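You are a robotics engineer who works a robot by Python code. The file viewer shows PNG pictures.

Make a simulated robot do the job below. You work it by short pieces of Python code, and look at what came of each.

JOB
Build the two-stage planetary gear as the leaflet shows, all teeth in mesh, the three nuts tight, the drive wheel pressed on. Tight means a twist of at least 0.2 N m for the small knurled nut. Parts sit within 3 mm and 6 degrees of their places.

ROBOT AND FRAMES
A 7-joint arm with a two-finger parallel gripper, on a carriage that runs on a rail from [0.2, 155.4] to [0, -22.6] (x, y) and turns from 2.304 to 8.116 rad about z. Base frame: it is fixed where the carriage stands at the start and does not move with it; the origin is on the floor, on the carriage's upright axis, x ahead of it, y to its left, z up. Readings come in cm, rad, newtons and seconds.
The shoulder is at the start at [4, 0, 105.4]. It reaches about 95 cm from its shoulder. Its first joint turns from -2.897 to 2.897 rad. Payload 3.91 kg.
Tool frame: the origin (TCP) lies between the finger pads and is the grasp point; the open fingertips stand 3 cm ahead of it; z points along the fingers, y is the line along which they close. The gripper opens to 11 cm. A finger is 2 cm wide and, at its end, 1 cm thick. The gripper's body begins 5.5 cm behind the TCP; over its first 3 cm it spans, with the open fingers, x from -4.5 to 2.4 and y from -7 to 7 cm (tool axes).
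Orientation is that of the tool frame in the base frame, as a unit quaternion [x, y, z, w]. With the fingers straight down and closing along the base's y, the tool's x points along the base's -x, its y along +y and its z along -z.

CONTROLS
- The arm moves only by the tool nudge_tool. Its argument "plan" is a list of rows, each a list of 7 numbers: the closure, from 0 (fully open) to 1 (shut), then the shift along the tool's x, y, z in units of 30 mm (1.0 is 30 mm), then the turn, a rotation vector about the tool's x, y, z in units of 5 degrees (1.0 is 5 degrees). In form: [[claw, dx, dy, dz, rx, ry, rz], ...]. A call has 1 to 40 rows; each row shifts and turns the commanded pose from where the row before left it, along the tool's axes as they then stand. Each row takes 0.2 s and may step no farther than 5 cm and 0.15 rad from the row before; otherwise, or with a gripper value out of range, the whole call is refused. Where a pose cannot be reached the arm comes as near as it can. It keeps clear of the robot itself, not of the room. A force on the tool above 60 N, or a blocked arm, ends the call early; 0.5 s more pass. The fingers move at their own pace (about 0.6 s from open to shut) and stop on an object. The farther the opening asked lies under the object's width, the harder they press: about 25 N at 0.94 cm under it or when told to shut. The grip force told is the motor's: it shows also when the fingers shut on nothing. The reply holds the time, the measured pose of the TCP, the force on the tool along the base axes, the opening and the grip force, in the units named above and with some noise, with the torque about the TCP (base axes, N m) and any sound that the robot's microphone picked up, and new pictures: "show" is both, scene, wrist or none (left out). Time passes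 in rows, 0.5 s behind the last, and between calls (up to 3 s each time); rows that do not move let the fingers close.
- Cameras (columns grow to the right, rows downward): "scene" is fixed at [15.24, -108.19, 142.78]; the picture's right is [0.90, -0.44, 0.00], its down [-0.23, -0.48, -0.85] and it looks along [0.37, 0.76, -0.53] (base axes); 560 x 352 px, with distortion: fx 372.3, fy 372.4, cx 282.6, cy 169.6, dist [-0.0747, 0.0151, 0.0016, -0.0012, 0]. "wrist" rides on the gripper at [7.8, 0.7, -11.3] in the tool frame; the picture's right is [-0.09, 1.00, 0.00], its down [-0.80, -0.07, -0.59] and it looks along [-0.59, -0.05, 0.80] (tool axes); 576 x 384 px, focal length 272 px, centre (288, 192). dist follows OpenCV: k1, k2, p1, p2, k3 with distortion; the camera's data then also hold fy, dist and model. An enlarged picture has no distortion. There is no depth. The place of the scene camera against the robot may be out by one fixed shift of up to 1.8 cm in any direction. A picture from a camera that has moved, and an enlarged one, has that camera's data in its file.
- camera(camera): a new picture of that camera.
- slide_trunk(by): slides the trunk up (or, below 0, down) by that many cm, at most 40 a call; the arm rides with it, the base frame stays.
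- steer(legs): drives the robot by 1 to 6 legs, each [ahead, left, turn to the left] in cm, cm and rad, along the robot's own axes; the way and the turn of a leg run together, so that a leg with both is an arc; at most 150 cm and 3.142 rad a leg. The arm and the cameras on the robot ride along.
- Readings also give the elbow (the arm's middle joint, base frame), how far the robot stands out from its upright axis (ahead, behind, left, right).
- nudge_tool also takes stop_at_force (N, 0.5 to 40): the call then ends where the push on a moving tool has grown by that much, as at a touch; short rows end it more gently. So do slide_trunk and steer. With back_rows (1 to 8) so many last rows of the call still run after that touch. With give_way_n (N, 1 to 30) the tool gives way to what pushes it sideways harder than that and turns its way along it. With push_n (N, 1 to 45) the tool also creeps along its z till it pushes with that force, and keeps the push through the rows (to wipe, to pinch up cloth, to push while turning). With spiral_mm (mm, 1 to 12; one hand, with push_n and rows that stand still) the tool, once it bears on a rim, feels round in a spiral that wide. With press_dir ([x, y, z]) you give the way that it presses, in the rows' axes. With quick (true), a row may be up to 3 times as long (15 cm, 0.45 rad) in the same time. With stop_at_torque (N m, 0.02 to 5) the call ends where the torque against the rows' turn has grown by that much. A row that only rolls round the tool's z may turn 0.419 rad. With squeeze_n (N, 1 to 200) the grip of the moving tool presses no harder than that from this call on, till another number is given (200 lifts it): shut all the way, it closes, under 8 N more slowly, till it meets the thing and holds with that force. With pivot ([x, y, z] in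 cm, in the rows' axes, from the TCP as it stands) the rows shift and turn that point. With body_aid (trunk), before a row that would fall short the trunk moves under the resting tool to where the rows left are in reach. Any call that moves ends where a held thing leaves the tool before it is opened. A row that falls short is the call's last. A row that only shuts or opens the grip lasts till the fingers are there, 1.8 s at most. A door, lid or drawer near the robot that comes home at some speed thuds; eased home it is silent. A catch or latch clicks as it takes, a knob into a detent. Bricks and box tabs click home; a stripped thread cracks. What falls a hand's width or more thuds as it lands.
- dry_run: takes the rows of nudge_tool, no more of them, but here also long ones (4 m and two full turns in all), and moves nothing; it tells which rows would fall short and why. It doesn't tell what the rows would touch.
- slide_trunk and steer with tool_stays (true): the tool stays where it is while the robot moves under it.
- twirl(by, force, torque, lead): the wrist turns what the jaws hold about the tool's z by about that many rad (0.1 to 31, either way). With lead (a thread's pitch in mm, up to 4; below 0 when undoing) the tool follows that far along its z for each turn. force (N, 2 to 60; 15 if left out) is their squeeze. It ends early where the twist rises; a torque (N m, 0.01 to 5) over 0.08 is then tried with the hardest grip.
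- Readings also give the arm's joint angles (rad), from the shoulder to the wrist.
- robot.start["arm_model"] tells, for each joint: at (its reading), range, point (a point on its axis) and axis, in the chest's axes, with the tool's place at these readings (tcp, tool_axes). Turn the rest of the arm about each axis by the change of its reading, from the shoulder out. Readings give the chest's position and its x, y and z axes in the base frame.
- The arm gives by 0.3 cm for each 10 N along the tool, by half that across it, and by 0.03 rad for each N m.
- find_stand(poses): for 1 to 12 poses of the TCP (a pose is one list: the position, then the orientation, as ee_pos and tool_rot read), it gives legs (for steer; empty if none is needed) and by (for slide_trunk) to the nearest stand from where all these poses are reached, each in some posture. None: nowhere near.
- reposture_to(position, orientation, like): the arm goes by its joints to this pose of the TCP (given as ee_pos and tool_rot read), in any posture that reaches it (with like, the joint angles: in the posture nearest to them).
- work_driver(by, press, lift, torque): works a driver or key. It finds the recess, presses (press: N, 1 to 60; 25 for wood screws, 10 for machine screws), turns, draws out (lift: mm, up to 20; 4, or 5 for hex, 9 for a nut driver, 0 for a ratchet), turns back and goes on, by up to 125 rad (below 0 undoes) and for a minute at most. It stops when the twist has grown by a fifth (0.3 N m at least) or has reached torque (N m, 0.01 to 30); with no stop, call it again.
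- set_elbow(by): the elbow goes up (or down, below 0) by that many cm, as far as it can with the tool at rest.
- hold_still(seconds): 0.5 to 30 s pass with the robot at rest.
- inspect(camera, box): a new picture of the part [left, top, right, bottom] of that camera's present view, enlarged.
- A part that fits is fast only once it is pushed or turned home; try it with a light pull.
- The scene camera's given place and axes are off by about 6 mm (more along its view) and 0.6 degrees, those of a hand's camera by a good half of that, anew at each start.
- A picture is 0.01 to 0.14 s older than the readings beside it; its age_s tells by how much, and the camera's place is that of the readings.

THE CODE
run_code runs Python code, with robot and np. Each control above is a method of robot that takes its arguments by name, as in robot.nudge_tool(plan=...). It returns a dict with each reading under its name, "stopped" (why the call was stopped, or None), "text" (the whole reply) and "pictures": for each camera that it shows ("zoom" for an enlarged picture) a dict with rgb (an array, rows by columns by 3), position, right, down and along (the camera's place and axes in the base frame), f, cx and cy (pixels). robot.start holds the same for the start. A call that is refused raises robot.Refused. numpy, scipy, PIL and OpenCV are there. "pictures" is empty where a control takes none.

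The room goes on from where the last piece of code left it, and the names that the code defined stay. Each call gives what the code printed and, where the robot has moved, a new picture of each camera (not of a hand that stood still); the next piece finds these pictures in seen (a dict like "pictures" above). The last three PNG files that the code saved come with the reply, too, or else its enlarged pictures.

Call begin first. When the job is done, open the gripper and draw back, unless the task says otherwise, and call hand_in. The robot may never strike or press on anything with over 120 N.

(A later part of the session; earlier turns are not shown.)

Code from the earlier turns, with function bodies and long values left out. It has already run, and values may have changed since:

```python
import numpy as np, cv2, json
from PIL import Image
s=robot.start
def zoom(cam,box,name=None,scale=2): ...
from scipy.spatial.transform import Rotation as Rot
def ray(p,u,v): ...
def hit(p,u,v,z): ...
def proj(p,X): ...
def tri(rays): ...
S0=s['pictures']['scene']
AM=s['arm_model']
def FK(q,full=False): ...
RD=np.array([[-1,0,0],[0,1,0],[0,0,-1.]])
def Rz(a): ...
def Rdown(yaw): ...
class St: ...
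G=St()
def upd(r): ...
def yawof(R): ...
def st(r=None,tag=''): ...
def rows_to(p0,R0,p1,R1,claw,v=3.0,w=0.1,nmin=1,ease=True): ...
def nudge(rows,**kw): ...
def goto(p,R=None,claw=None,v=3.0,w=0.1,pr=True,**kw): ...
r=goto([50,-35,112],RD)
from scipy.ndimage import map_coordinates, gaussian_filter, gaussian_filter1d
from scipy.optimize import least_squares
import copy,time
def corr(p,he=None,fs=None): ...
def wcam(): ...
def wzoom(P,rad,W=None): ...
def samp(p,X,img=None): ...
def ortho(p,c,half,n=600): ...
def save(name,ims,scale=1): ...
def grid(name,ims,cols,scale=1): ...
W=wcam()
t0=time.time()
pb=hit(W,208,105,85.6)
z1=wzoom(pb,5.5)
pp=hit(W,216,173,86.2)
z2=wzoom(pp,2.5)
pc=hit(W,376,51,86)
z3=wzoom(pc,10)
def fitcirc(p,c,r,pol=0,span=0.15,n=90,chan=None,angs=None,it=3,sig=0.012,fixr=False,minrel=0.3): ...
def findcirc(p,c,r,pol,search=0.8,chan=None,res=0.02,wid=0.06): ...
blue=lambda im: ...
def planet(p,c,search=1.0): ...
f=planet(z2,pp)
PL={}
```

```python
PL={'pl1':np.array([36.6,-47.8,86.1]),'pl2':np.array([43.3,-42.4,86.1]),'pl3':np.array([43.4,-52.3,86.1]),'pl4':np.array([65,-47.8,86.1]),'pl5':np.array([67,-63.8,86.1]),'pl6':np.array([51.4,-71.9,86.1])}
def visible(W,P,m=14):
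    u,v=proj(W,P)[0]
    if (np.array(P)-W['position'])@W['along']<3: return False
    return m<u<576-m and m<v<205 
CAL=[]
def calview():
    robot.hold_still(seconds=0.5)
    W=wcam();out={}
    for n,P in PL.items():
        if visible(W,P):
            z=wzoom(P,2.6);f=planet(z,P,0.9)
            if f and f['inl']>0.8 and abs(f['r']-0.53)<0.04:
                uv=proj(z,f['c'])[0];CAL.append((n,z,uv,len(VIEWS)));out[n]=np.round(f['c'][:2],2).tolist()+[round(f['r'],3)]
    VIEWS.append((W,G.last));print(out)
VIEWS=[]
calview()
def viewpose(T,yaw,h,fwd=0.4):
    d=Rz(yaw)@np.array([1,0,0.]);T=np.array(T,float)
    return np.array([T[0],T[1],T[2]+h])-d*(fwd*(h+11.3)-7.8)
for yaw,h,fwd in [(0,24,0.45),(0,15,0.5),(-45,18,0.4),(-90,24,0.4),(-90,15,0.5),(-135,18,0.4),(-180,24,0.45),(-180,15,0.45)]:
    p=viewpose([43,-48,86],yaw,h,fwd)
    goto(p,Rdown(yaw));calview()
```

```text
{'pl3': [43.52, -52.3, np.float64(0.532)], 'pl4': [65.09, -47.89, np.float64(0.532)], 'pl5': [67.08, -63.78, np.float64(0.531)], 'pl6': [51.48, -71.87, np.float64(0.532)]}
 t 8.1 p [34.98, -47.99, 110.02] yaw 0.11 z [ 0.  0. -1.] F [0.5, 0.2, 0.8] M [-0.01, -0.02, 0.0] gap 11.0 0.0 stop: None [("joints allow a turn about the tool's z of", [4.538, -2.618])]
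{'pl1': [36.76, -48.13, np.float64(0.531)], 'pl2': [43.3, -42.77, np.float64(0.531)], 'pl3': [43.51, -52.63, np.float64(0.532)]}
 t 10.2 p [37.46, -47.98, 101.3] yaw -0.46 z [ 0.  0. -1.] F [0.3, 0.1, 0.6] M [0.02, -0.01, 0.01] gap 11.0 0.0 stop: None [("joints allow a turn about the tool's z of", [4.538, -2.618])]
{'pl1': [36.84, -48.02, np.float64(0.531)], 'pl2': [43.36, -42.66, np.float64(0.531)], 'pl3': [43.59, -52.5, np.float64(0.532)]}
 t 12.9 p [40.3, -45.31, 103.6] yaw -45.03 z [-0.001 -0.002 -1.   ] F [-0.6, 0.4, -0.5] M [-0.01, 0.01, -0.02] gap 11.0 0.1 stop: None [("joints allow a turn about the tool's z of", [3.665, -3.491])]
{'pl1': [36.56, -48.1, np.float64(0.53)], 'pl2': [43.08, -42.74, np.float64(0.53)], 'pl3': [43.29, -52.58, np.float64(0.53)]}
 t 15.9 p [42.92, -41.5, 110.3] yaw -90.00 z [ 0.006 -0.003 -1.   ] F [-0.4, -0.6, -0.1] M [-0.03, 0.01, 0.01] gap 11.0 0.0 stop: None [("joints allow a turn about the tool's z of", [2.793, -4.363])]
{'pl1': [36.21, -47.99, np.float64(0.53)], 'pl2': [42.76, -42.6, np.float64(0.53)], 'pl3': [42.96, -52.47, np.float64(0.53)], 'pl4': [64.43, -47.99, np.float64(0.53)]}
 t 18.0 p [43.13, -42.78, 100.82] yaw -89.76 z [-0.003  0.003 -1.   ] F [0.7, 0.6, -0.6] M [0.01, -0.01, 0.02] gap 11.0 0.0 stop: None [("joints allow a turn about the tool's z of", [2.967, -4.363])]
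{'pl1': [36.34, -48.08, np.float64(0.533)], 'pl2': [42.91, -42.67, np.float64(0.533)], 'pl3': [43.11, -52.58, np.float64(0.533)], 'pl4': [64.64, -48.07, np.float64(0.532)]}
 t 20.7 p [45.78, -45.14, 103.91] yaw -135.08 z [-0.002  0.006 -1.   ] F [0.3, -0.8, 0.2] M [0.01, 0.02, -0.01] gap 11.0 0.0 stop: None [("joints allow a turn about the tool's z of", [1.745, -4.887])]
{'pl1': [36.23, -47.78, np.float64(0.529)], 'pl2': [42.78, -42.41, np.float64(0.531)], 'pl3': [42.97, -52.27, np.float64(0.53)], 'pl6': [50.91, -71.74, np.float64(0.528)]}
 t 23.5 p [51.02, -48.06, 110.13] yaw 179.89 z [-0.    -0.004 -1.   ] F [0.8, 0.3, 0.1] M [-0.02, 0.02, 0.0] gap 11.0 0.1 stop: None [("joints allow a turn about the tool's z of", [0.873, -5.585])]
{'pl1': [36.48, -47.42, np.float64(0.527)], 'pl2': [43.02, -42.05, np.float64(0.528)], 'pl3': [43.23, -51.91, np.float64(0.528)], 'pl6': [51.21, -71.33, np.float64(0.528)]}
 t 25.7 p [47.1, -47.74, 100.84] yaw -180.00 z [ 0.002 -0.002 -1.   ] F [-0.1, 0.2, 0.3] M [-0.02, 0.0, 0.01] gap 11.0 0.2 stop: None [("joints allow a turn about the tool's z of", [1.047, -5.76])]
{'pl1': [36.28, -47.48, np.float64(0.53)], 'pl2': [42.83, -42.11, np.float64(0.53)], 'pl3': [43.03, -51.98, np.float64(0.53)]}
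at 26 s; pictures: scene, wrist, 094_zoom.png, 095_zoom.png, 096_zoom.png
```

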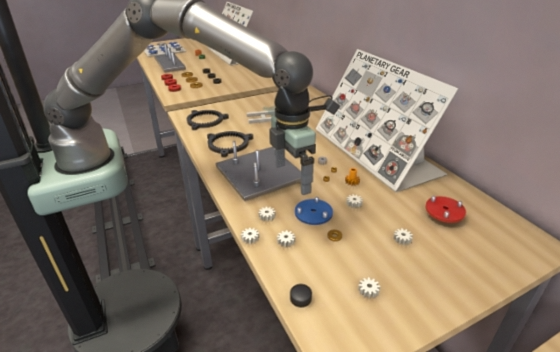

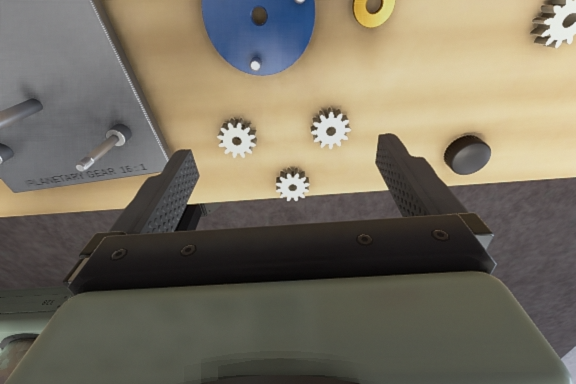

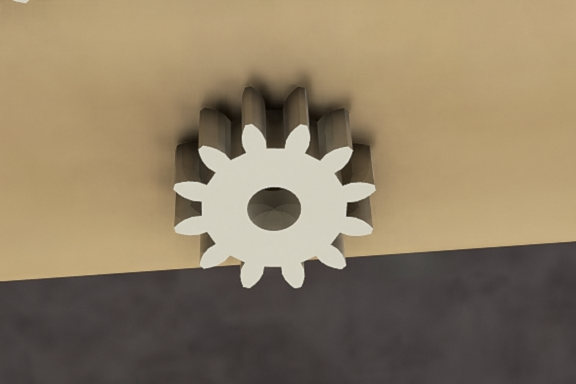

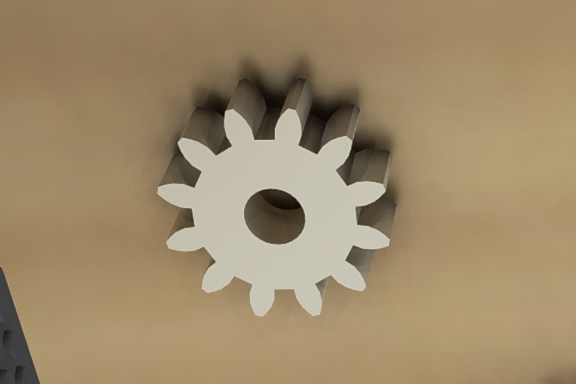

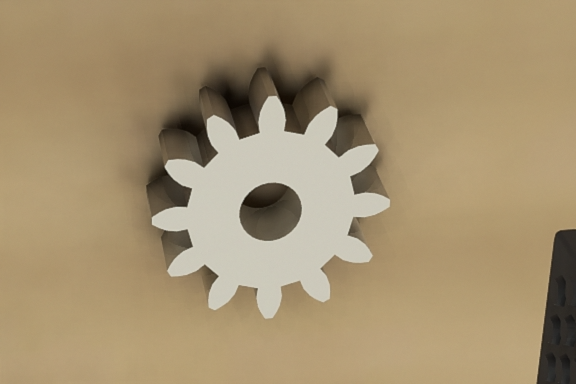

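```python
def bundle(usef=False,pr=True):
    names=sorted({c[0] for c in CAL})
    def res(v):
        he=v[:6];fs=1+v[6] if usef else 1;out=[]
        for n,z,uv,k in CAL:
            q=corr(z,he,fs);P=v[7+3*names.index(n):][:3]
            d=(P-q['position'])@q['along']
            out+=list((proj(q,P)[0]-uv)*d/q['f'])
        return np.array(out+[v[6]*(0 if usef else 1)]+list(v[:3]*0.01)+list(v[3:6]*0.5))
    v0=np.concatenate([np.zeros(7)]+[PL[n] for n in names])
    o=least_squares(res,v0,x_scale='jac');v=o.x
    e=res(v)[:2*len(CAL)].reshape(-1,2)
    if pr:
        print('he',v[:3],np.degrees(v[3:6]),'fs',v[6],'rms',np.sqrt((e**2).mean()))
        for i,n in enumerate(names):print(n,v[7+3*i:10+3*i])
        print([(c[3],c[0],np.round(x,3).tolist()) for c,x in zip(CAL,e)])
    return v,names
v,names=bundle(True)
v,names=bundle(False)
for i in range(4): st(upd(robot.hold_still(seconds=0.5)))
```

```text
he [-0.029 -4.226  4.602] [-0.341  0.631 -0.535] fs 0.0031615432118498473 rms 0.037011351079241694
pl1 [ 36.491 -47.86   79.515]
pl2 [ 43.054 -42.325  79.473]
pl3 [ 43.4   -52.314  79.507]
pl4 [ 64.678 -47.242  80.216]
pl5 [ 299.128 -326.987 -256.574]
pl6 [ 51.761 -71.922  79.483]
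[(0, 'pl3', [-0.057, -0.014]), (0, 'pl4', [0.052, -0.045]), (0, 'pl5', [0.0, 0.0]), (0, 'pl6', [-0.03, 0.039]), (1, 'pl1', [0.021, 0.012]), (1, 'pl2', [0.033, -0.003]), (1, 'pl3', [0.022, 0.021]), (2, 'pl1', [-0.028, -0.005]), (2, 'pl2', [-0.04, -0.022]), (2, 'pl3', [-0.035, -0.015]), (3, 'pl1', [-0.008, 0.044]), (3, 'pl2', [0.023, 0.039]), (3, 'pl3', [0.02, 0.042]), (4, 'pl1', [0.002, -0.018]), (4, 'pl2', [0.03, -0.024]), (4, 'pl3', [0.036, -0.028]), (4, 'pl4', [0.061, 0.014]), (5, 'pl1', [-0.023, -0.046]), (5, 'pl2', [-0.031, -0.017]), (5, 'pl3', [-0.033, -0.081]), (5, 'pl4', [-0.031, 0.049]), (6, 'pl1', [0.011, 0.028]), (6, 'pl2', [0.011, 0.039]), (6, 'pl3', [0.013, 0.01]), (6, 'pl6', [-0.025, -0.093]), (7, 'pl1', [-0.013, 0.067]), (7, 'pl2', [-0.015, 0.058]), (7, 'pl3', [-0.003, 0.071]), (7, 'pl6', [0.035, 0.059]), (8, 'pl1', [0.002, -0.068]), (8, 'pl2', [0.003, -0.058]), (8, 'pl3', [-0.003, -0.055])]
he [-0.032 -4.287  4.758] [-0.374  0.637 -0.534] fs 6.277866225873195e-16 rms 0.03704693382173945
pl1 [ 36.492 -47.86   79.446]
pl2 [ 43.054 -42.326  79.403]
pl3 [ 43.401 -52.314  79.433]
pl4 [ 64.737 -47.281  80.058]
pl5 [ 52.404 -46.512 101.146]
pl6 [ 51.761 -71.917  79.424]
[(0, 'pl3', [-0.063, -0.019]), (0, 'pl4', [0.053, -0.046]), (0, 'pl5', [-0.0, -0.0]), (0, 'pl6', [-0.026, 0.044]), (1, 'pl1', [0.021, 0.014]), (1, 'pl2', [0.028, -0.002]), (1, 'pl3', [0.024, 0.022]), (2, 'pl1', [-0.027, -0.008]), (2, 'pl2', [-0.039, -0.021]), (2, 'pl3', [-0.035, -0.014]), (3, 'pl1', [-0.01, 0.042]), (3, 'pl2', [0.025, 0.037]), (3, 'pl3', [0.022, 0.042]), (4, 'pl1', [0.005, -0.016]), (4, 'pl2', [0.029, -0.023]), (4, 'pl3', [0.036, -0.03]), (4, 'pl4', [0.059, 0.018]), (5, 'pl1', [-0.024, -0.044]), (5, 'pl2', [-0.031, -0.019]), (5, 'pl3', [-0.031, -0.081]), (5, 'pl4', [-0.03, 0.046]),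 (6, 'pl1', [0.012, 0.029]), (6, 'pl2', [0.011, 0.038]), (6, 'pl3', [0.013, 0.009]), (6, 'pl6', [-0.032, -0.09]), (7, 'pl1', [-0.015, 0.065]), (7, 'pl2', [-0.012, 0.059]), (7, 'pl3', [-0.006, 0.07]), (7, 'pl6', [0.04, 0.059]), (8, 'pl1', [0.002, -0.068]), (8, 'pl2', [0.002, -0.057]), (8, 'pl3', [-0.001, -0.057])]
 t 26.7 p [47.1, -47.75, 100.84] yaw -180.00 z [ 0.002 -0.004 -1.   ] F [-0.07, 0.14, -0.06] M [0.0, 0.0, -0.01] gap 11.0 0.0 stop: None []
 t 27.2 p [47.1, -47.75, 100.84] yaw -180.00 z [ 0.002 -0.004 -1.   ] F [0.24, -0.19, 0.17] M [-0.02, -0.02, 0.03] gap 11.0 0.1 stop: None []
 t 27.7 p [47.1, -47.75, 100.84] yaw -180.00 z [ 0.002 -0.004 -1.   ] F [0.03, 0.02, -0.22] M [-0.01, 0.04, 0.05] gap 11.0 0.0 stop: None []
 t 28.2 p [47.1, -47.75, 100.84] yaw -180.00 z [ 0.002 -0.004 -1.   ] F [0.25, 0.03, 0.27] M [-0.01, -0.04, -0.03] gap 11.0 0.0 stop: None []
at 28 s; pictures: scene, wrist
```

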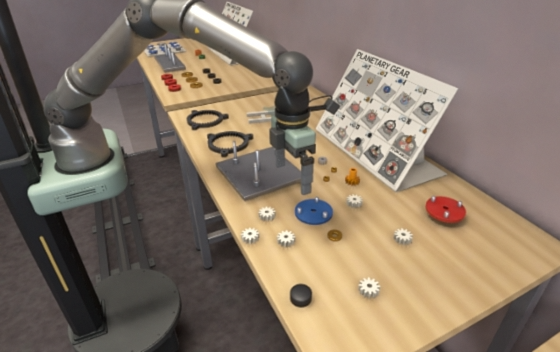

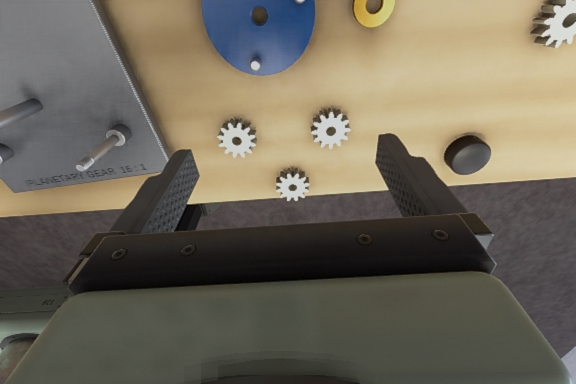

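```python
def bundle(pr=True):
    cnt={}
    for c in CAL: cnt[c[0]]=cnt.get(c[0],0)+1
    names=sorted(n for n in cnt if cnt[n]>1);C=[c for c in CAL if c[0] in names]
    def res(v):
        he=v[:6];out=[]
        for n,z,uv,k in C:
            q=corr(z,he,1);P=v[6+3*names.index(n):][:3]
            d=(P-q['position'])@q['along']
            out+=list((proj(q,P)[0]-uv)*d/q['f'])
        return np.array(out+list(v[:3]*0.15)+list(v[3:6]*5)+[10*(v[1]*-0.594+v[2]*0.804)])
    v0=np.concatenate([np.zeros(6)]+[PL[n] for n in names])
    v=least_squares(res,v0,x_scale='jac').x
    e=res(v)[:2*len(C)].reshape(-1,2)
    if pr:
        print('he',v[:3],np.degrees(v[3:6]),'rms',np.sqrt((e**2).mean()))
        for i,n in enumerate(names):print(n,v[6+3*i:9+3*i])
        print([(c[3],c[0],np.round(x,3).tolist()) for c,x in zip(C,e)])
    return v,names
v,names=bundle();G.he=v[:6].copy()
def step(d,rv=(0,0,0),n=1,hold=0,**kw):
    row=[G.claw]+list(G.R.T@np.array(d,float)/3/n)+list(G.R.T@np.array(rv,float)/5/n)
    return upd(robot.nudge_tool(plan=[[float(x) for x in row]]*n+[[G.claw,0,0,0,0,0,0]]*hold,**kw))
for d in [(0,0,0)]*2+[(0.05,0,0)]*5+[(-0.05,0,0)]*5+[(0,0.05,0)]*4+[(0,0,0.05)]*4:
    p0=G.p.copy();r=step(d);print(d,G.p-p0,r['tool_rot'],r['t'])
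```

```text
he [-0.044 -0.46  -0.34 ] [-0.31   0.657 -0.532] rms 0.04240896062973244
pl1 [ 36.502 -47.857  85.842]
pl2 [ 43.053 -42.33   85.804]
pl3 [ 43.401 -52.302  85.833]
pl4 [ 64.599 -47.204  86.622]
pl6 [ 51.758 -71.863  85.854]
[(0, 'pl3', [-0.06, -0.025]), (0, 'pl4', [0.057, -0.051]), (0, 'pl6', [-0.038, 0.055]), (1, 'pl1', [0.022, 0.018]), (1, 'pl2', [0.027, 0.003]), (1, 'pl3', [0.026, 0.027]), (2, 'pl1', [-0.021, -0.007]), (2, 'pl2', [-0.032, -0.018]), (2, 'pl3', [-0.028, -0.009]), (3, 'pl1', [-0.017, 0.05]), (3, 'pl2', [0.014, 0.045]), (3, 'pl3', [0.012, 0.051]), (4, 'pl1', [0.034, 0.001]), (4, 'pl2', [0.055, -0.003]), (4, 'pl3', [0.061, -0.013]), (4, 'pl4', [0.061, 0.03]), (5, 'pl1', [-0.047, -0.056]), (5, 'pl2', [-0.052, -0.033]), (5, 'pl3', [-0.052, -0.089]), (5, 'pl4', [-0.027, 0.039]), (6, 'pl1', [-0.024, 0.001]), (6, 'pl2', [-0.026, 0.004]), (6, 'pl3', [-0.02, -0.021]), (6, 'pl6', [-0.041, -0.11]), (7, 'pl1', [0.002, 0.07]), (7, 'pl2', [0.006, 0.066]), (7, 'pl3', [0.009, 0.075]), (7, 'pl6', [0.042, 0.066]), (8, 'pl1', [0.021, -0.066]), (8, 'pl2', [0.02, -0.055]), (8, 'pl3', [0.017, -0.057])]
(0, 0, 0) [0. 0. 0.] [1.0, 0.0, 0.001, 0.002] 28.5
(0, 0, 0) [0. 0. 0.] [1.0, 0.0, 0.001, 0.002] 28.8
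(0.05, 0, 0) [0. 0. 0.] [1.0, 0.0, 0.001, 0.002] 29.1
(0.05, 0, 0) [0. 0. 0.] [1.0, 0.0, 0.001, 0.002] 29.4
(0.05, 0, 0) [ 0.23 -0.2   0.14] [1.0, 0.0, 0.001, 0.002] 29.8
(0.05, 0, 0) [-0.02  0.09  0.13] [1.0, 0.0, 0.0, 0.002] 30.5
(0.05, 0, 0) [-0.02  0.01  0.  ] [1.0, 0.0, 0.001, 0.002] 30.8
(-0.05, 0, 0) [0. 0. 0.] [1.0, 0.0, 0.001, 0.002] 31.1
(-0.05, 0, 0) [0. 0. 0.] [1.0, 0.0, 0.001, 0.002] 31.4
(-0.05, 0, 0) [-0.09 -0.1  -0.07] [1.0, 0.0, 0.001, 0.002] 31.9
(-0.05, 0, 0) [0. 0. 0.] [1.0, 0.0, 0.001, 0.002] 32.1
(-0.05, 0, 0) [-0.28 -0.16  0.02] [1.0, 0.0, 0.001, 0.002] 32.7
(0, 0.05, 0) [ 0.15  0.19 -0.06] [1.0, 0.0, 0.001, 0.002] 33.0
(0, 0.05, 0) [-0.01  0.06 -0.01] [1.0, 0.0, 0.001, 0.002] 33.7
(0, 0.05, 0) [-0.02 -0.05 -0.01] [1.0, 0.0, 0.001, 0.002] 34.0
(0, 0.05, 0) [0.05 0.1  0.  ] [1.0, 0.0, 0.001, 0.002] 34.4
(0, 0, 0.05) [ 0.   -0.01  0.  ] [1.0, 0.0, 0.001, 0.002] 34.7
(0, 0, 0.05) [0. 0. 0.] [1.0, 0.0, 0.001, 0.002] 35.0
(0, 0, 0.05) [0.   0.15 0.11] [1.0, 0.0, 0.001, 0.002] 35.4
(0, 0, 0.05) [0. 0. 0.] [1.0, 0.0, 0.001, 0.002] 35.7
at 36 s; pictures: scene, wrist
```

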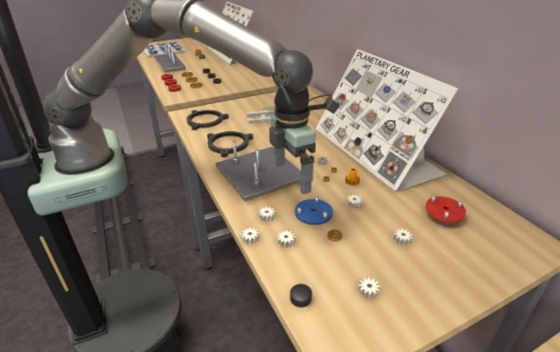

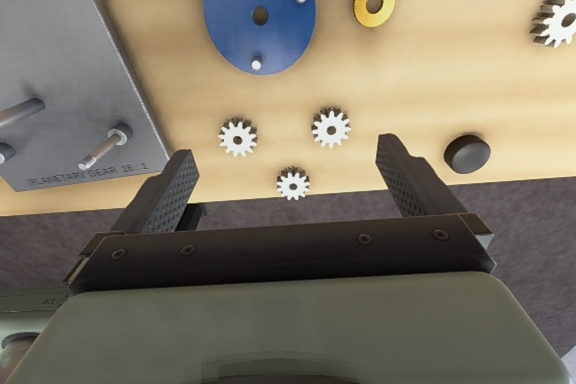

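```python
p00=G.p.copy();acc=np.zeros(3)
for d in [(0,0,0)]+[(0.05,0,0)]*8+[(-0.05,0,0)]*8+[(0,0.05,0)]*8:
    r=step(d);pa=G.p.copy();r=upd(robot.hold_still(seconds=1.0));acc+=d
    print(acc,pa-p00,G.p-p00,r['joint angles'],r['chest position'],r['robot x, y, heading'])
```

```text
[0. 0. 0.] [0. 0. 0.] [0. 0. 0.] [0.614, 0.801, -0.419, 1.145, 0.311, 1.253, 2.129] [-0.09, -0.01, 105.39] [0.03, 0.13, 0.002]
[0.05 0.   0.  ] [ 0.    0.   -0.01] [0. 0. 0.] [0.614, 0.801, -0.419, 1.145, 0.311, 1.253, 2.129] [-0.1, -0.01, 105.39] [0.03, 0.13, 0.002]
[0.1 0.  0. ] [ 0.    0.   -0.01] [ 0.    0.   -0.01] [0.614, 0.801, -0.419, 1.145, 0.311, 1.253, 2.129] [-0.09, -0.01, 105.39] [0.03, 0.13, 0.002]
[0.15 0.   0.  ] [ 0.2 -0.1  0.1] [ 0.18 -0.1   0.1 ] [0.613, 0.803, -0.419, 1.14, 0.311, 1.257, 2.131] [-0.09, -0.01, 105.39] [0.03, 0.13, 0.002]
[0.2 0.  0. ] [ 0.18 -0.1   0.1 ] [ 0.18 -0.1   0.1 ] [0.613, 0.803, -0.419, 1.14, 0.311, 1.257, 2.131] [-0.09, -0.01, 105.39] [0.03, 0.13, 0.002]
[0.25 0.   0.  ] [ 0.2  -0.1   0.13] [ 0.18 -0.1   0.14] [0.613, 0.805, -0.417, 1.134, 0.311, 1.258, 2.133] [-0.1, -0.01, 105.39] [0.03, 0.13, 0.002]
[0.3 0.  0. ] [ 0.24 -0.05 -0.02] [ 0.24 -0.05 -0.01] [0.611, 0.805, -0.417, 1.138, 0.311, 1.255, 2.135] [-0.1, -0.01, 105.39] [0.03, 0.13, 0.002]
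[0.35 0.   0.  ] [ 0.36 -0.07  0.03] [ 0.35 -0.07  0.05] [0.611, 0.808, -0.417, 1.133, 0.312, 1.258, 2.135] [-0.1, -0.01, 105.39] [0.03, 0.13, 0.002]
[0.4 0.  0. ] [ 0.35 -0.07  0.05] [ 0.35 -0.07  0.05] [0.611, 0.808, -0.417, 1.133, 0.312, 1.258, 2.135] [-0.1, -0.01, 105.39] [0.03, 0.13, 0.002]
[0.35 0.   0.  ] [ 0.35 -0.07  0.05] [ 0.35 -0.07  0.05] [0.611, 0.808, -0.417, 1.133, 0.312, 1.258, 2.135] [-0.1, -0.01, 105.39] [0.03, 0.13, 0.002]
[0.3 0.  0. ] [ 0.33 -0.04  0.09] [ 0.34 -0.04  0.06] [0.611, 0.805, -0.419, 1.136, 0.311, 1.258, 2.135] [-0.09, -0.01, 105.39] [0.03, 0.13, 0.002]
[0.25 0.   0.  ] [ 0.24 -0.19  0.12] [ 0.25 -0.19  0.12] [0.613, 0.805, -0.419, 1.134, 0.311, 1.258, 2.133] [-0.09, -0.01, 105.39] [0.03, 0.13, 0.002]
[0.2 0.  0. ] [ 0.13 -0.05  0.15] [ 0.14 -0.05  0.14] [0.613, 0.803, -0.419, 1.14, 0.311, 1.257, 2.131] [-0.09, -0.01, 105.39] [0.03, 0.13, 0.002]
[0.15 0.   0.  ] [ 0.14 -0.05  0.14] [ 0.14 -0.05  0.14] [0.613, 0.803, -0.419, 1.14, 0.311, 1.257, 2.131] [-0.09, -0.01, 105.39] [0.03, 0.13, 0.002]
[0.1 0.  0. ] [ 0.2  -0.17  0.06] [ 0.19 -0.17  0.07] [0.614, 0.803, -0.419, 1.138, 0.311, 1.257, 2.131] [-0.1, -0.01, 105.39] [0.03, 0.13, 0.002]
[0.05 0.   0.  ] [-0.03 -0.11  0.17] [ 0.01 -0.13  0.15] [0.614, 0.803, -0.419, 1.141, 0.311, 1.255, 2.129] [-0.09, -0.01, 105.39] [0.03, 0.13, 0.002]
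[0. 0. 0.] [ 0.01 -0.12  0.15] [ 0.01 -0.13  0.15] [0.614, 0.803, -0.419, 1.141, 0.311, 1.255, 2.129] [-0.09, -0.01, 105.39] [0.03, 0.13, 0.002]
[0.   0.05 0.  ] [-0.14 -0.15  0.15] [-0.12 -0.15  0.16] [0.613, 0.799, -0.419, 1.147, 0.311, 1.253, 2.129] [-0.09, -0.01, 105.39] [0.03, 0.13, 0.002]
[0.  0.1 0. ] [-0.05  0.    0.05] [-0.05  0.    0.05] [0.611, 0.798, -0.419, 1.152, 0.311, 1.25, 2.128] [-0.1, -0.01, 105.39] [0.03, 0.13, 0.002]
[0.   0.15 0.  ] [-0.05  0.21  0.04] [-0.05  0.2   0.04] [0.609, 0.796, -0.419, 1.154, 0.311, 1.25, 2.129] [-0.09, -0.01, 105.39] [0.03, 0.13, 0.002]
[0.  0.2 0. ] [-0.05  0.2   0.04] [-0.05  0.2   0.04] [0.609, 0.796, -0.419, 1.154, 0.311, 1.25, 2.129] [-0.09, -0.01, 105.39] [0.03, 0.13, 0.002]
[0.   0.25 0.  ] [-0.05  0.2   0.04] [-0.05  0.2   0.04] [0.609, 0.796, -0.419, 1.154, 0.311, 1.25, 2.129] [-0.09, -0.01, 105.39] [0.03, 0.13, 0.002]
[0.  0.3 0. ] [0.01 0.2  0.2 ] [0.01 0.19 0.2 ] [0.607, 0.794, -0.419, 1.155, 0.311, 1.248, 2.131] [-0.09, -0.01, 105.39] [0.03, 0.13, 0.002]
[0.   0.35 0.  ] [-0.18  0.26  0.06] [-0.17  0.26  0.05] [0.607, 0.792, -0.421, 1.161, 0.311, 1.246, 2.129] [-0.09, -0.01, 105.39] [0.03, 0.13, 0.002]
[0.  0.4 0. ] [-0.06  0.34  0.1 ] [-0.06  0.33  0.1 ] [0.606, 0.791, -0.421, 1.162, 0.311, 1.244, 2.131] [-0.09, -0.01, 105.39] [0.03, 0.13, 0.002]
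at 71 s; pictures: scene, wrist
```

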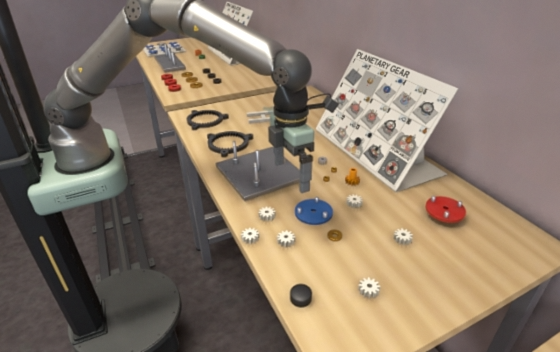

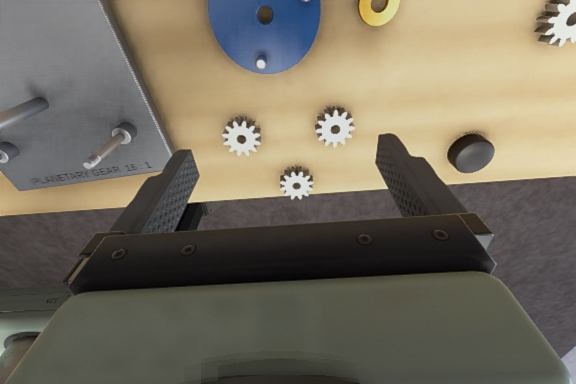

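```python
for n in names: PL[n]=v[6+3*names.index(n):9+3*names.index(n)].copy()
for n in PL: PL[n][2]=85.83
for d in [(0,0,0),(0.1,0,0),(0.1,0,0),(-0.3,0,0),(0,0.3,0),(0,-0.5,0),(0,0,-1),(0,0,1),(1,1,0),(-1,-1,0),(0,0,-2),(0,0,-2),(0,0,4)]:
    r=step(d,n=2,hold=2);W=wcam();o=[]
    for n in ['pl2','pl3']:
        z=wzoom(PL[n],2.6);f=planet(z,PL[n],0.5);o+=list(f['c'][:2])+[f['r']]
    print(d,G.p,np.array(o))
```

```text
(0, 0, 0) [ 47.03 -47.34 101.19] [ 42.988 -42.232   0.538  43.338 -52.232   0.539]
(0.1, 0, 0) [ 47.29 -47.35 101.13] [ 42.938 -42.305   0.539  43.277 -52.307   0.539]
(0.1, 0, 0) [ 47.29 -47.35 101.13] [ 42.944 -42.303   0.538  43.283 -52.305   0.539]
(-0.3, 0, 0) [ 47.05 -47.28 101.16] [ 42.95  -42.289   0.537  43.297 -52.261   0.537]
(0, 0.3, 0) [ 46.94 -47.03 101.09] [ 43.12  -42.265   0.534  43.466 -52.184   0.534]
(0, -0.5, 0) [ 47.01 -47.56 101.24] [ 43.05  -42.305   0.538  43.397 -52.291   0.538]
(0, 0, -1) [ 46.93 -47.43 100.14] [ 42.985 -42.175   0.541  43.332 -52.224   0.541]
(0, 0, 1) [ 46.93 -47.52 101.18] [ 43.043 -42.202   0.537  43.394 -52.175   0.537]
(1, 1, 0) [ 47.97 -46.45 101.13] [ 43.122 -42.287   0.537  43.464 -52.275   0.538]
(-1, -1, 0) [ 46.92 -47.71 101.09] [ 43.05  -42.369   0.537  43.386 -52.351   0.538]
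(0, 0, -2) [ 47.01 -47.57  99.09] [ 43.176 -42.311   0.536  43.508 -52.273   0.537]
(0, 0, -2) [ 47.14 -47.57  97.14] [ 43.157 -42.298   0.536  43.487 -52.265   0.537]
(0, 0, 4) [ 46.8  -47.64 101.16] [ 42.95  -42.338   0.538  43.279 -52.33    0.538]
at 83 s; pictures: scene, wrist, 222_zoom.png, 225_zoom.png, 226_zoom.png
```

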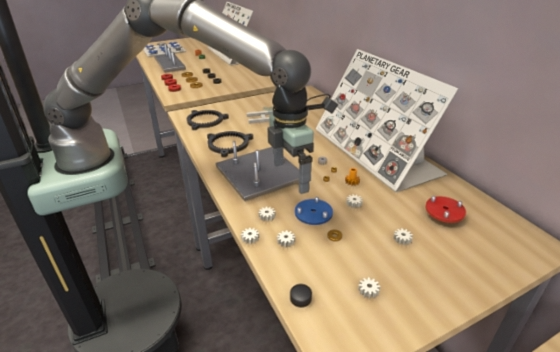

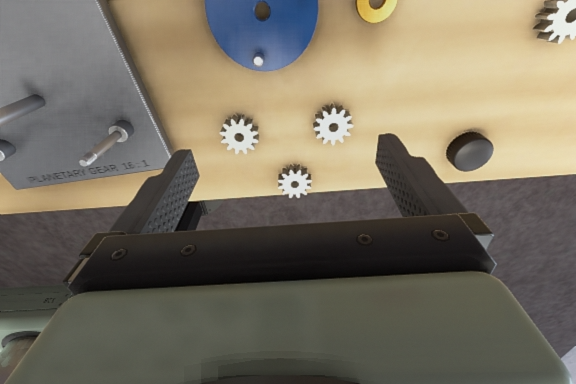

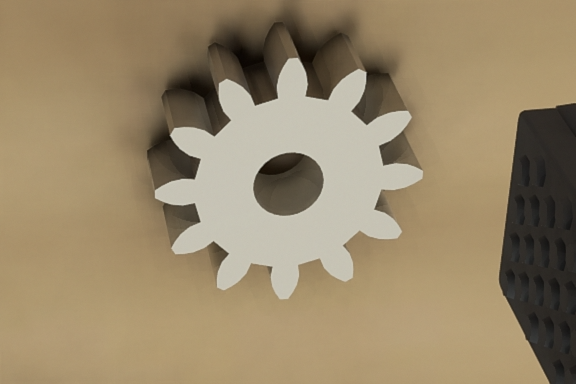

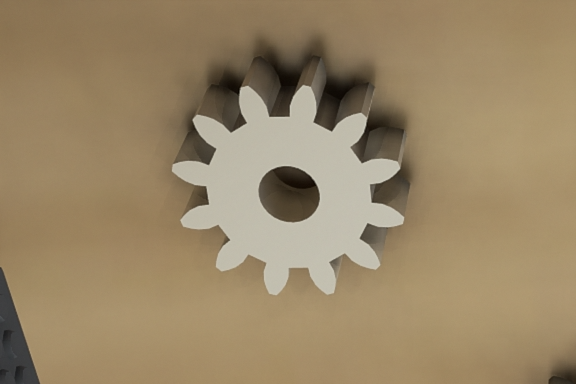

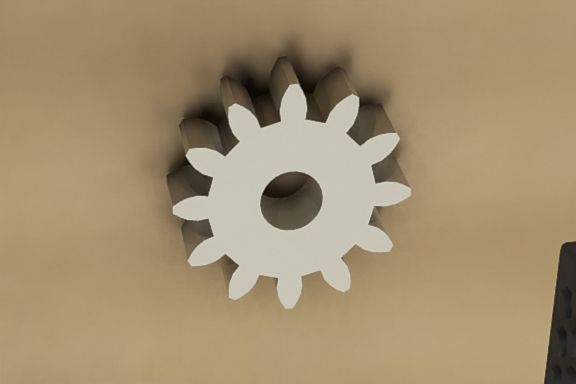

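```python
# mount from the data
MS=[];MP=[]
def mount_sample():
    r=upd(robot.hold_still(seconds=0.5));raw=wcam()['raw']
    C=np.stack([raw['right'],raw['down'],raw['along']],1)
    MS.append(G.R.T@C);MP.append(G.R.T@(raw['position']-G.p))
mount_sample()
for (dp,yaw) in [((-2,-2,-3),-150),((0,0,0),-120),((0,0,0),-75),((0,0,0),-40),((0,0,0),-10)]:
    goto(G.p+np.array(dp),Rdown(yaw),pr=False);mount_sample()
MR=Rot.from_matrix(np.array(MS)).mean().as_matrix();MT=np.mean(MP,0);print(MR,MT,np.std(MP,0))
def toolpose(p):
    raw=p.get('raw',p);C=np.stack([raw['right'],raw['down'],raw['along']],1).astype(float)
    U,_,Vt=np.linalg.svd(C);R=U@Vt@MR.T
    return np.array(raw['position'])-R@MT,R
goto([43.4,-52.3,92],Rdown(0))
acc=np.zeros(3);o0=None
for d in [(0,0,0)]+[(0.04,0,0)]*7+[(-0.04,0,0)]*7+[(0,0.04,0)]*7+[(0,-0.04,0)]*7:
    r=step(d,n=1,hold=2);W=wcam();acc+=d
    z=wzoom(PL['pl3'],2.6);f=planet(z,PL['pl3'],0.5);tp,tR=toolpose(z)
    o=np.r_[tp[:2]-f['c'][:2],tp[:2],f['r']*10]
    if o0 is None:o0=o.copy()
    print(acc[:2],o-o0)
```

```text
[[-0.088 -0.801 -0.592]
 [ 0.996 -0.071 -0.052]
 [ 0.    -0.595  0.804]] [  7.823   0.73  -11.243] [0.046 0.081 0.086]
 t 97.4 p [43.23, -52.24, 91.99] yaw 0.23 z [ 0.002  0.002 -1.   ] F [0.2, 0.2, 1.4] M [0.02, -0.01, 0.01] gap 11.0 0.2 stop: None [("joints allow a turn about the tool's z of", [4.363, -2.443])]
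[0. 0.] [0. 0. 0. 0. 0.]
[0.04 0.  ] [ 0.153  0.1    0.161 -0.005 -0.991]
[0.08 0.  ] [0.111 0.052 0.151 0.005 0.06 ]
[0.12 0.  ] [ 0.37   0.122  0.24   0.069 -0.981]
[0.16 0.  ] [ 0.281  0.064  0.229  0.061 -0.334]
[0.2 0. ] [ 0.391  0.148  0.351  0.022 -0.724]
[0.24 0.  ] [ 0.409  0.214  0.383  0.098 -0.447]
[0.28 0.  ] [ 0.492  0.234  0.411 -0.038 -0.409]
[0.24 0.  ] [ 0.335  0.197  0.433 -0.044 -0.411]
[0.2 0. ] [ 0.353  0.184  0.423  0.058 -0.134]
[0.16 0.  ] [ 0.348 -0.004  0.252  0.111 -0.801]
[0.12 0.  ] [ 0.379  0.216  0.263  0.121 -0.496]
[0.08 0.  ] [ 0.318  0.14   0.253  0.12  -1.001]
[0.04 0.  ] [ 0.346  0.129  0.252  0.12  -0.772]
[-0.  0.] [ 0.072  0.028  0.131 -0.069 -0.793]
[-0.    0.04] [ 0.144  0.032  0.141 -0.068 -0.633]
[-0.    0.08] [ 0.102  0.064  0.102 -0.006 -0.77 ]
[-0.    0.12] [ 0.262  0.309  0.239  0.042 -0.553]
[-0.    0.16] [ 0.104  0.252  0.116  0.191 -0.787]
[-0.   0.2] [ 0.184  0.395  0.136  0.342 -0.844]
[-0.    0.24] [ 0.229  0.033  0.116  0.2   -0.618]
[-0.    0.28] [ 0.151  0.171  0.066  0.311 -0.615]
[-0.    0.24] [ 0.155  0.33   0.067  0.309 -0.304]
[-0.   0.2] [ 0.149  0.312  0.066  0.309 -0.575]
[-0.    0.16] [ 0.119  0.206  0.099  0.173 -0.407]
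[-0.    0.12] [ 0.216  0.117  0.186  0.077 -0.627]
[-0.    0.08] [ 0.121  0.21   0.119  0.03  -0.184]
[-0.    0.04] [ 0.156  0.218  0.118  0.043 -0.508]
[-0. -0.] [ 0.093  0.005  0.118  0.041 -0.653]
at 118 s; pictures: scene, wrist, 326_zoom.png, 329_zoom.png, 332_zoom.png
```

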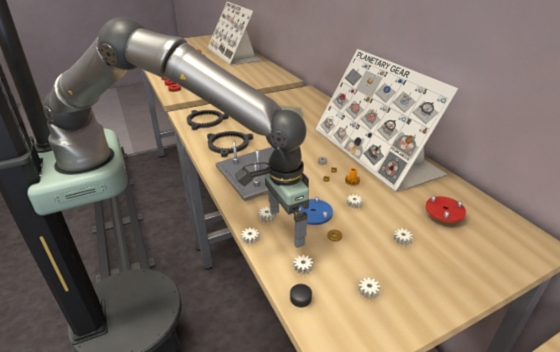

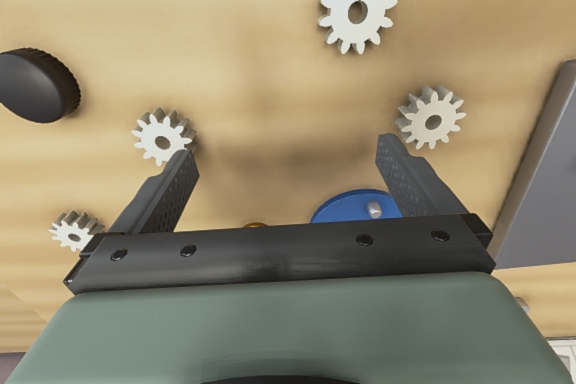

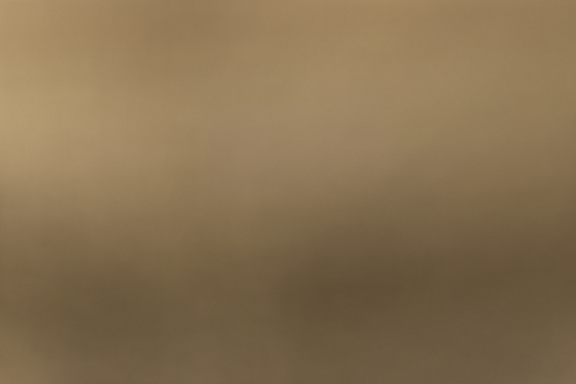

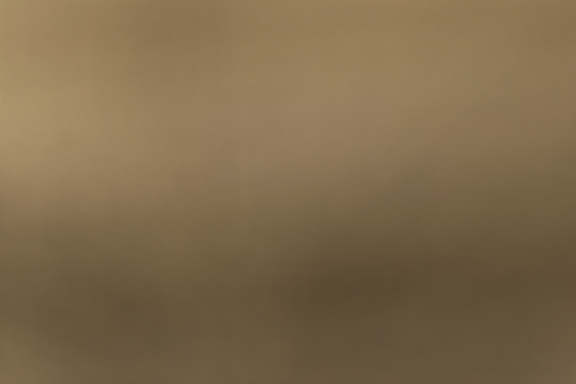

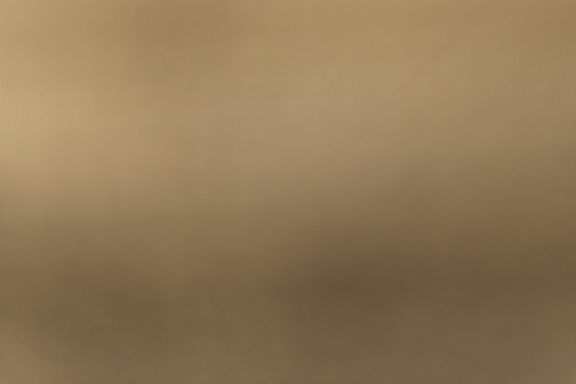

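```python
import os,glob
fs=sorted(glob.glob('*.png'));print(len(fs),[f for f in fs if f[:3].isdigit() and 220<int(f[:3])<252])
print(sorted(os.listdir('.'))[-20:])
ws=[f for f in fs if f[:3].isdigit() and 226<int(f[:3])<252 and 'wrist' in f]
print(ws)
grid('a.png',[np.array(Image.open(f).convert('RGB')) for f in ws[:12]],3,0.7)
print(G.last['text'])
```

```text
6 []
['.link', '.mark', '.new', '.shown', 'a.png', 'b.png', 'l1.png', 'l2.png', 'l3.png', 'leaf.png', 'now.json', 'pics', 'printed.txt']
[]
Traceback (most recent call last):
  File "code16", line 7, in <module>
    grid('a.png',[np.array(Image.open(f).convert('RGB')) for f in ws[:12]],3,0.7)
    ~~~~^^^^^^^^^^^^^^^^^^^^^^^^^^^^^^^^^^^^^^^^^^^^^^^^^^^^^^^^^^^^^^^^^^^^^^^^^
  File "code8", line 44, in grid
    h=max(i.shape[0] for i in ims);w=max(i.shape[1] for i in ims)
ValueError: max() iterable argument is empty
at 118 s; pictures: none, as the robot has not moved
```

```python
fs=sorted(glob.glob('pics/*.png'));fs=[f for f in fs if 226<int(os.path.basename(f)[:3])<250];print(fs)
ws=[f for f in fs if 'wrist' in f]
grid('a.png',[np.array(Image.open(f).convert('RGB')) for f in ws[:12]],3,0.7)
print(G.last['text'])
```

```text
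['pics/227_scene.png', 'pics/227_wrist.png', 'pics/229_wrist.png', 'pics/232_wrist.png', 'pics/235_wrist.png', 'pics/238_wrist.png', 'pics/241_wrist.png', 'pics/244_wrist.png', 'pics/247_wrist.png', 'pics/248_zoom.png']
t: 117.8
ee_pos: [43.5, -52.33, 91.92]
tool_rot: [-0.002, 1.0, 0.001, 0.001]
ft_force: [0.2, 0.6, 0.0]
mean force: [-0.13, -0.2, 0.19]
moment: [0.01, 0.04, 0.01]
finger_gap: 11.0
gripper_force: 0.0
joint angles: [1.063, 0.909, 0.253, 1.173, -0.222, 1.084, -0.803]
elbow: [20.48, -27.9, 125.88]
joints allow a turn about the tool's z of: [4.363, -2.443]
trunk travel left (down, up): [-49.9, 9.1]
robot x, y, heading: [0.03, 0.13, 0.002]
stands out: [49.0, 20.9, 176.4, 59.3]
chest position: [-0.03, 0.02, 105.44]
chest axes: [[1.0, 0.0, 0.0], [0.0, 1.0, 0.0], [0.0, 0.0, 1.0]]
at 118 s; pictures: a.png
```

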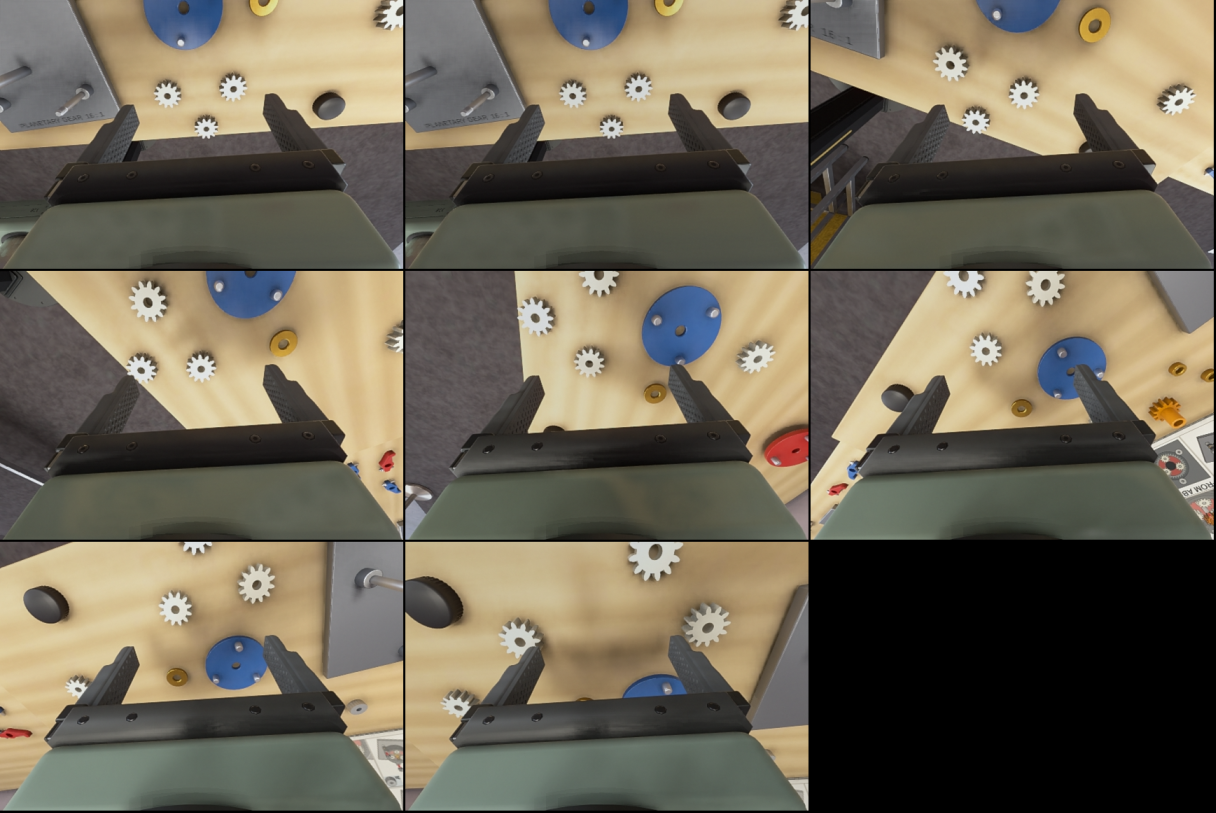

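```python
W=wcam()
P=hit(W,162,142,85.83);f=planet(wzoom(P,2.6),P,0.8);print(f['c'],f['r'],f['inl']);PL['pl3']=f['c']
P=PL['pl2'];f=planet(wzoom(P,2.6),P,0.8);print(f['c'],f['r'],f['inl'])
goto([43.1,-47,94],Rdown(0));goto([43.1,-42.3,93],Rdown(0))
W=wcam();P=PL['pl2'];f=planet(wzoom(P,2.6),P,0.8);print(f['c'],f['r'],f['inl'])
if f['inl']>0.8:
  acc=np.zeros(3);o0=None
  for d in [(0,0,0)]+[(0.04,0,0)]*7+[(-0.04,0,0)]*7+[(0,0.04,0)]*7+[(0,-0.04,0)]*7:
    r=step(d,n=1,hold=2);W=wcam();acc+=d
    z=wzoom(P,2.6);f=planet(z,P,0.5);tp,tR=toolpose(z)
    o=np.r_[tp[:2]-f['c'][:2],tp[:2],f['r']*10]
    if o0 is None:o0=o.copy()
    print(acc[:2],o-o0)
```

```text
[ 42.95  -60.811  85.83 ] 0.5387206054852824 1.0
[ 42.816 -42.349  85.83 ] 0.5399662673320038 1.0
 t 119.0 p [42.98, -46.95, 93.9] yaw 0.11 z [ 0.002  0.002 -1.   ] F [0.7, 0.1, 0.4] M [0.01, 0.03, 0.02] gap 11.0 0.2 stop: None [("joints allow a turn about the tool's z of", [4.363, -2.618])]
 t 120.2 p [42.88, -42.32, 93.0] yaw 0.11 z [ 0.002  0.002 -1.   ] F [0.2, 0.2, -0.3] M [0.01, 0.04, 0.01] gap 11.0 0.0 stop: None [("joints allow a turn about the tool's z of", [4.538, -2.793])]
[ 43.022 -42.319  85.83 ] 0.5401018473550562 0.9
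[0. 0.] [0. 0. 0. 0. 0.]
[0.04 0.  ] [0.002 0.002 0.    0.001 0.001]
[0.08 0.  ] [ 0.146  0.082 -0.086 -0.098  0.006]
[0.12 0.  ] [ 0.226  0.042 -0.037 -0.127  0.009]
[0.16 0.  ] [ 0.189  0.023  0.155 -0.061 -0.005]
[0.2 0. ] [ 0.285 -0.018  0.302 -0.095  0.004]
[0.24 0.  ] [ 0.35   0.083  0.206 -0.05  -0.01 ]
[0.28 0.  ] [ 0.345  0.075  0.206 -0.051 -0.01 ]
[0.24 0.  ] [ 0.346  0.076  0.206 -0.05  -0.011]
[0.2 0. ] [ 0.301 -0.03   0.156 -0.127 -0.004]
[0.16 0.  ] [ 0.175  0.02   0.239 -0.08   0.006]
[0.12 0.  ] [ 0.212  0.012  0.096  0.036 -0.019]
[0.08 0.  ] [ 0.213  0.011  0.098  0.035 -0.019]
[0.04 0.  ] [ 0.13   0.043  0.073 -0.047 -0.003]
[-0.  0.] [ 0.144  0.039  0.073 -0.038  0.003]
[-0.    0.04] [ 0.144  0.039  0.073 -0.039  0.005]
[-0.    0.08] [ 0.142  0.038  0.073 -0.039  0.   ]
[-0.    0.12] [ 0.213  0.136  0.197  0.133 -0.02 ]
[-0.    0.16] [0.067 0.199 0.046 0.031 0.005]
[-0.   0.2] [0.084 0.284 0.072 0.195 0.026]
[-0.    0.24] [0.082 0.278 0.073 0.195 0.025]
[-0.    0.28] [0.148 0.376 0.139 0.28  0.008]
[-0.    0.24] [0.147 0.369 0.141 0.279 0.007]
[-0.   0.2] [ 0.133  0.255  0.124  0.262 -0.008]
[-0.    0.16] [ 0.136  0.263  0.134  0.273 -0.006]
[-0.    0.12] [0.076 0.182 0.108 0.136 0.   ]
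[-0.    0.08] [0.077 0.19  0.107 0.147 0.001]
[-0.    0.04] [ 0.079  0.189  0.107  0.147 -0.   ]
[-0. -0.] [0.122 0.032 0.11  0.112 0.002]
at 141 s; pictures: scene, wrist, 421_zoom.png, 424_zoom.png, 427_zoom.png
```

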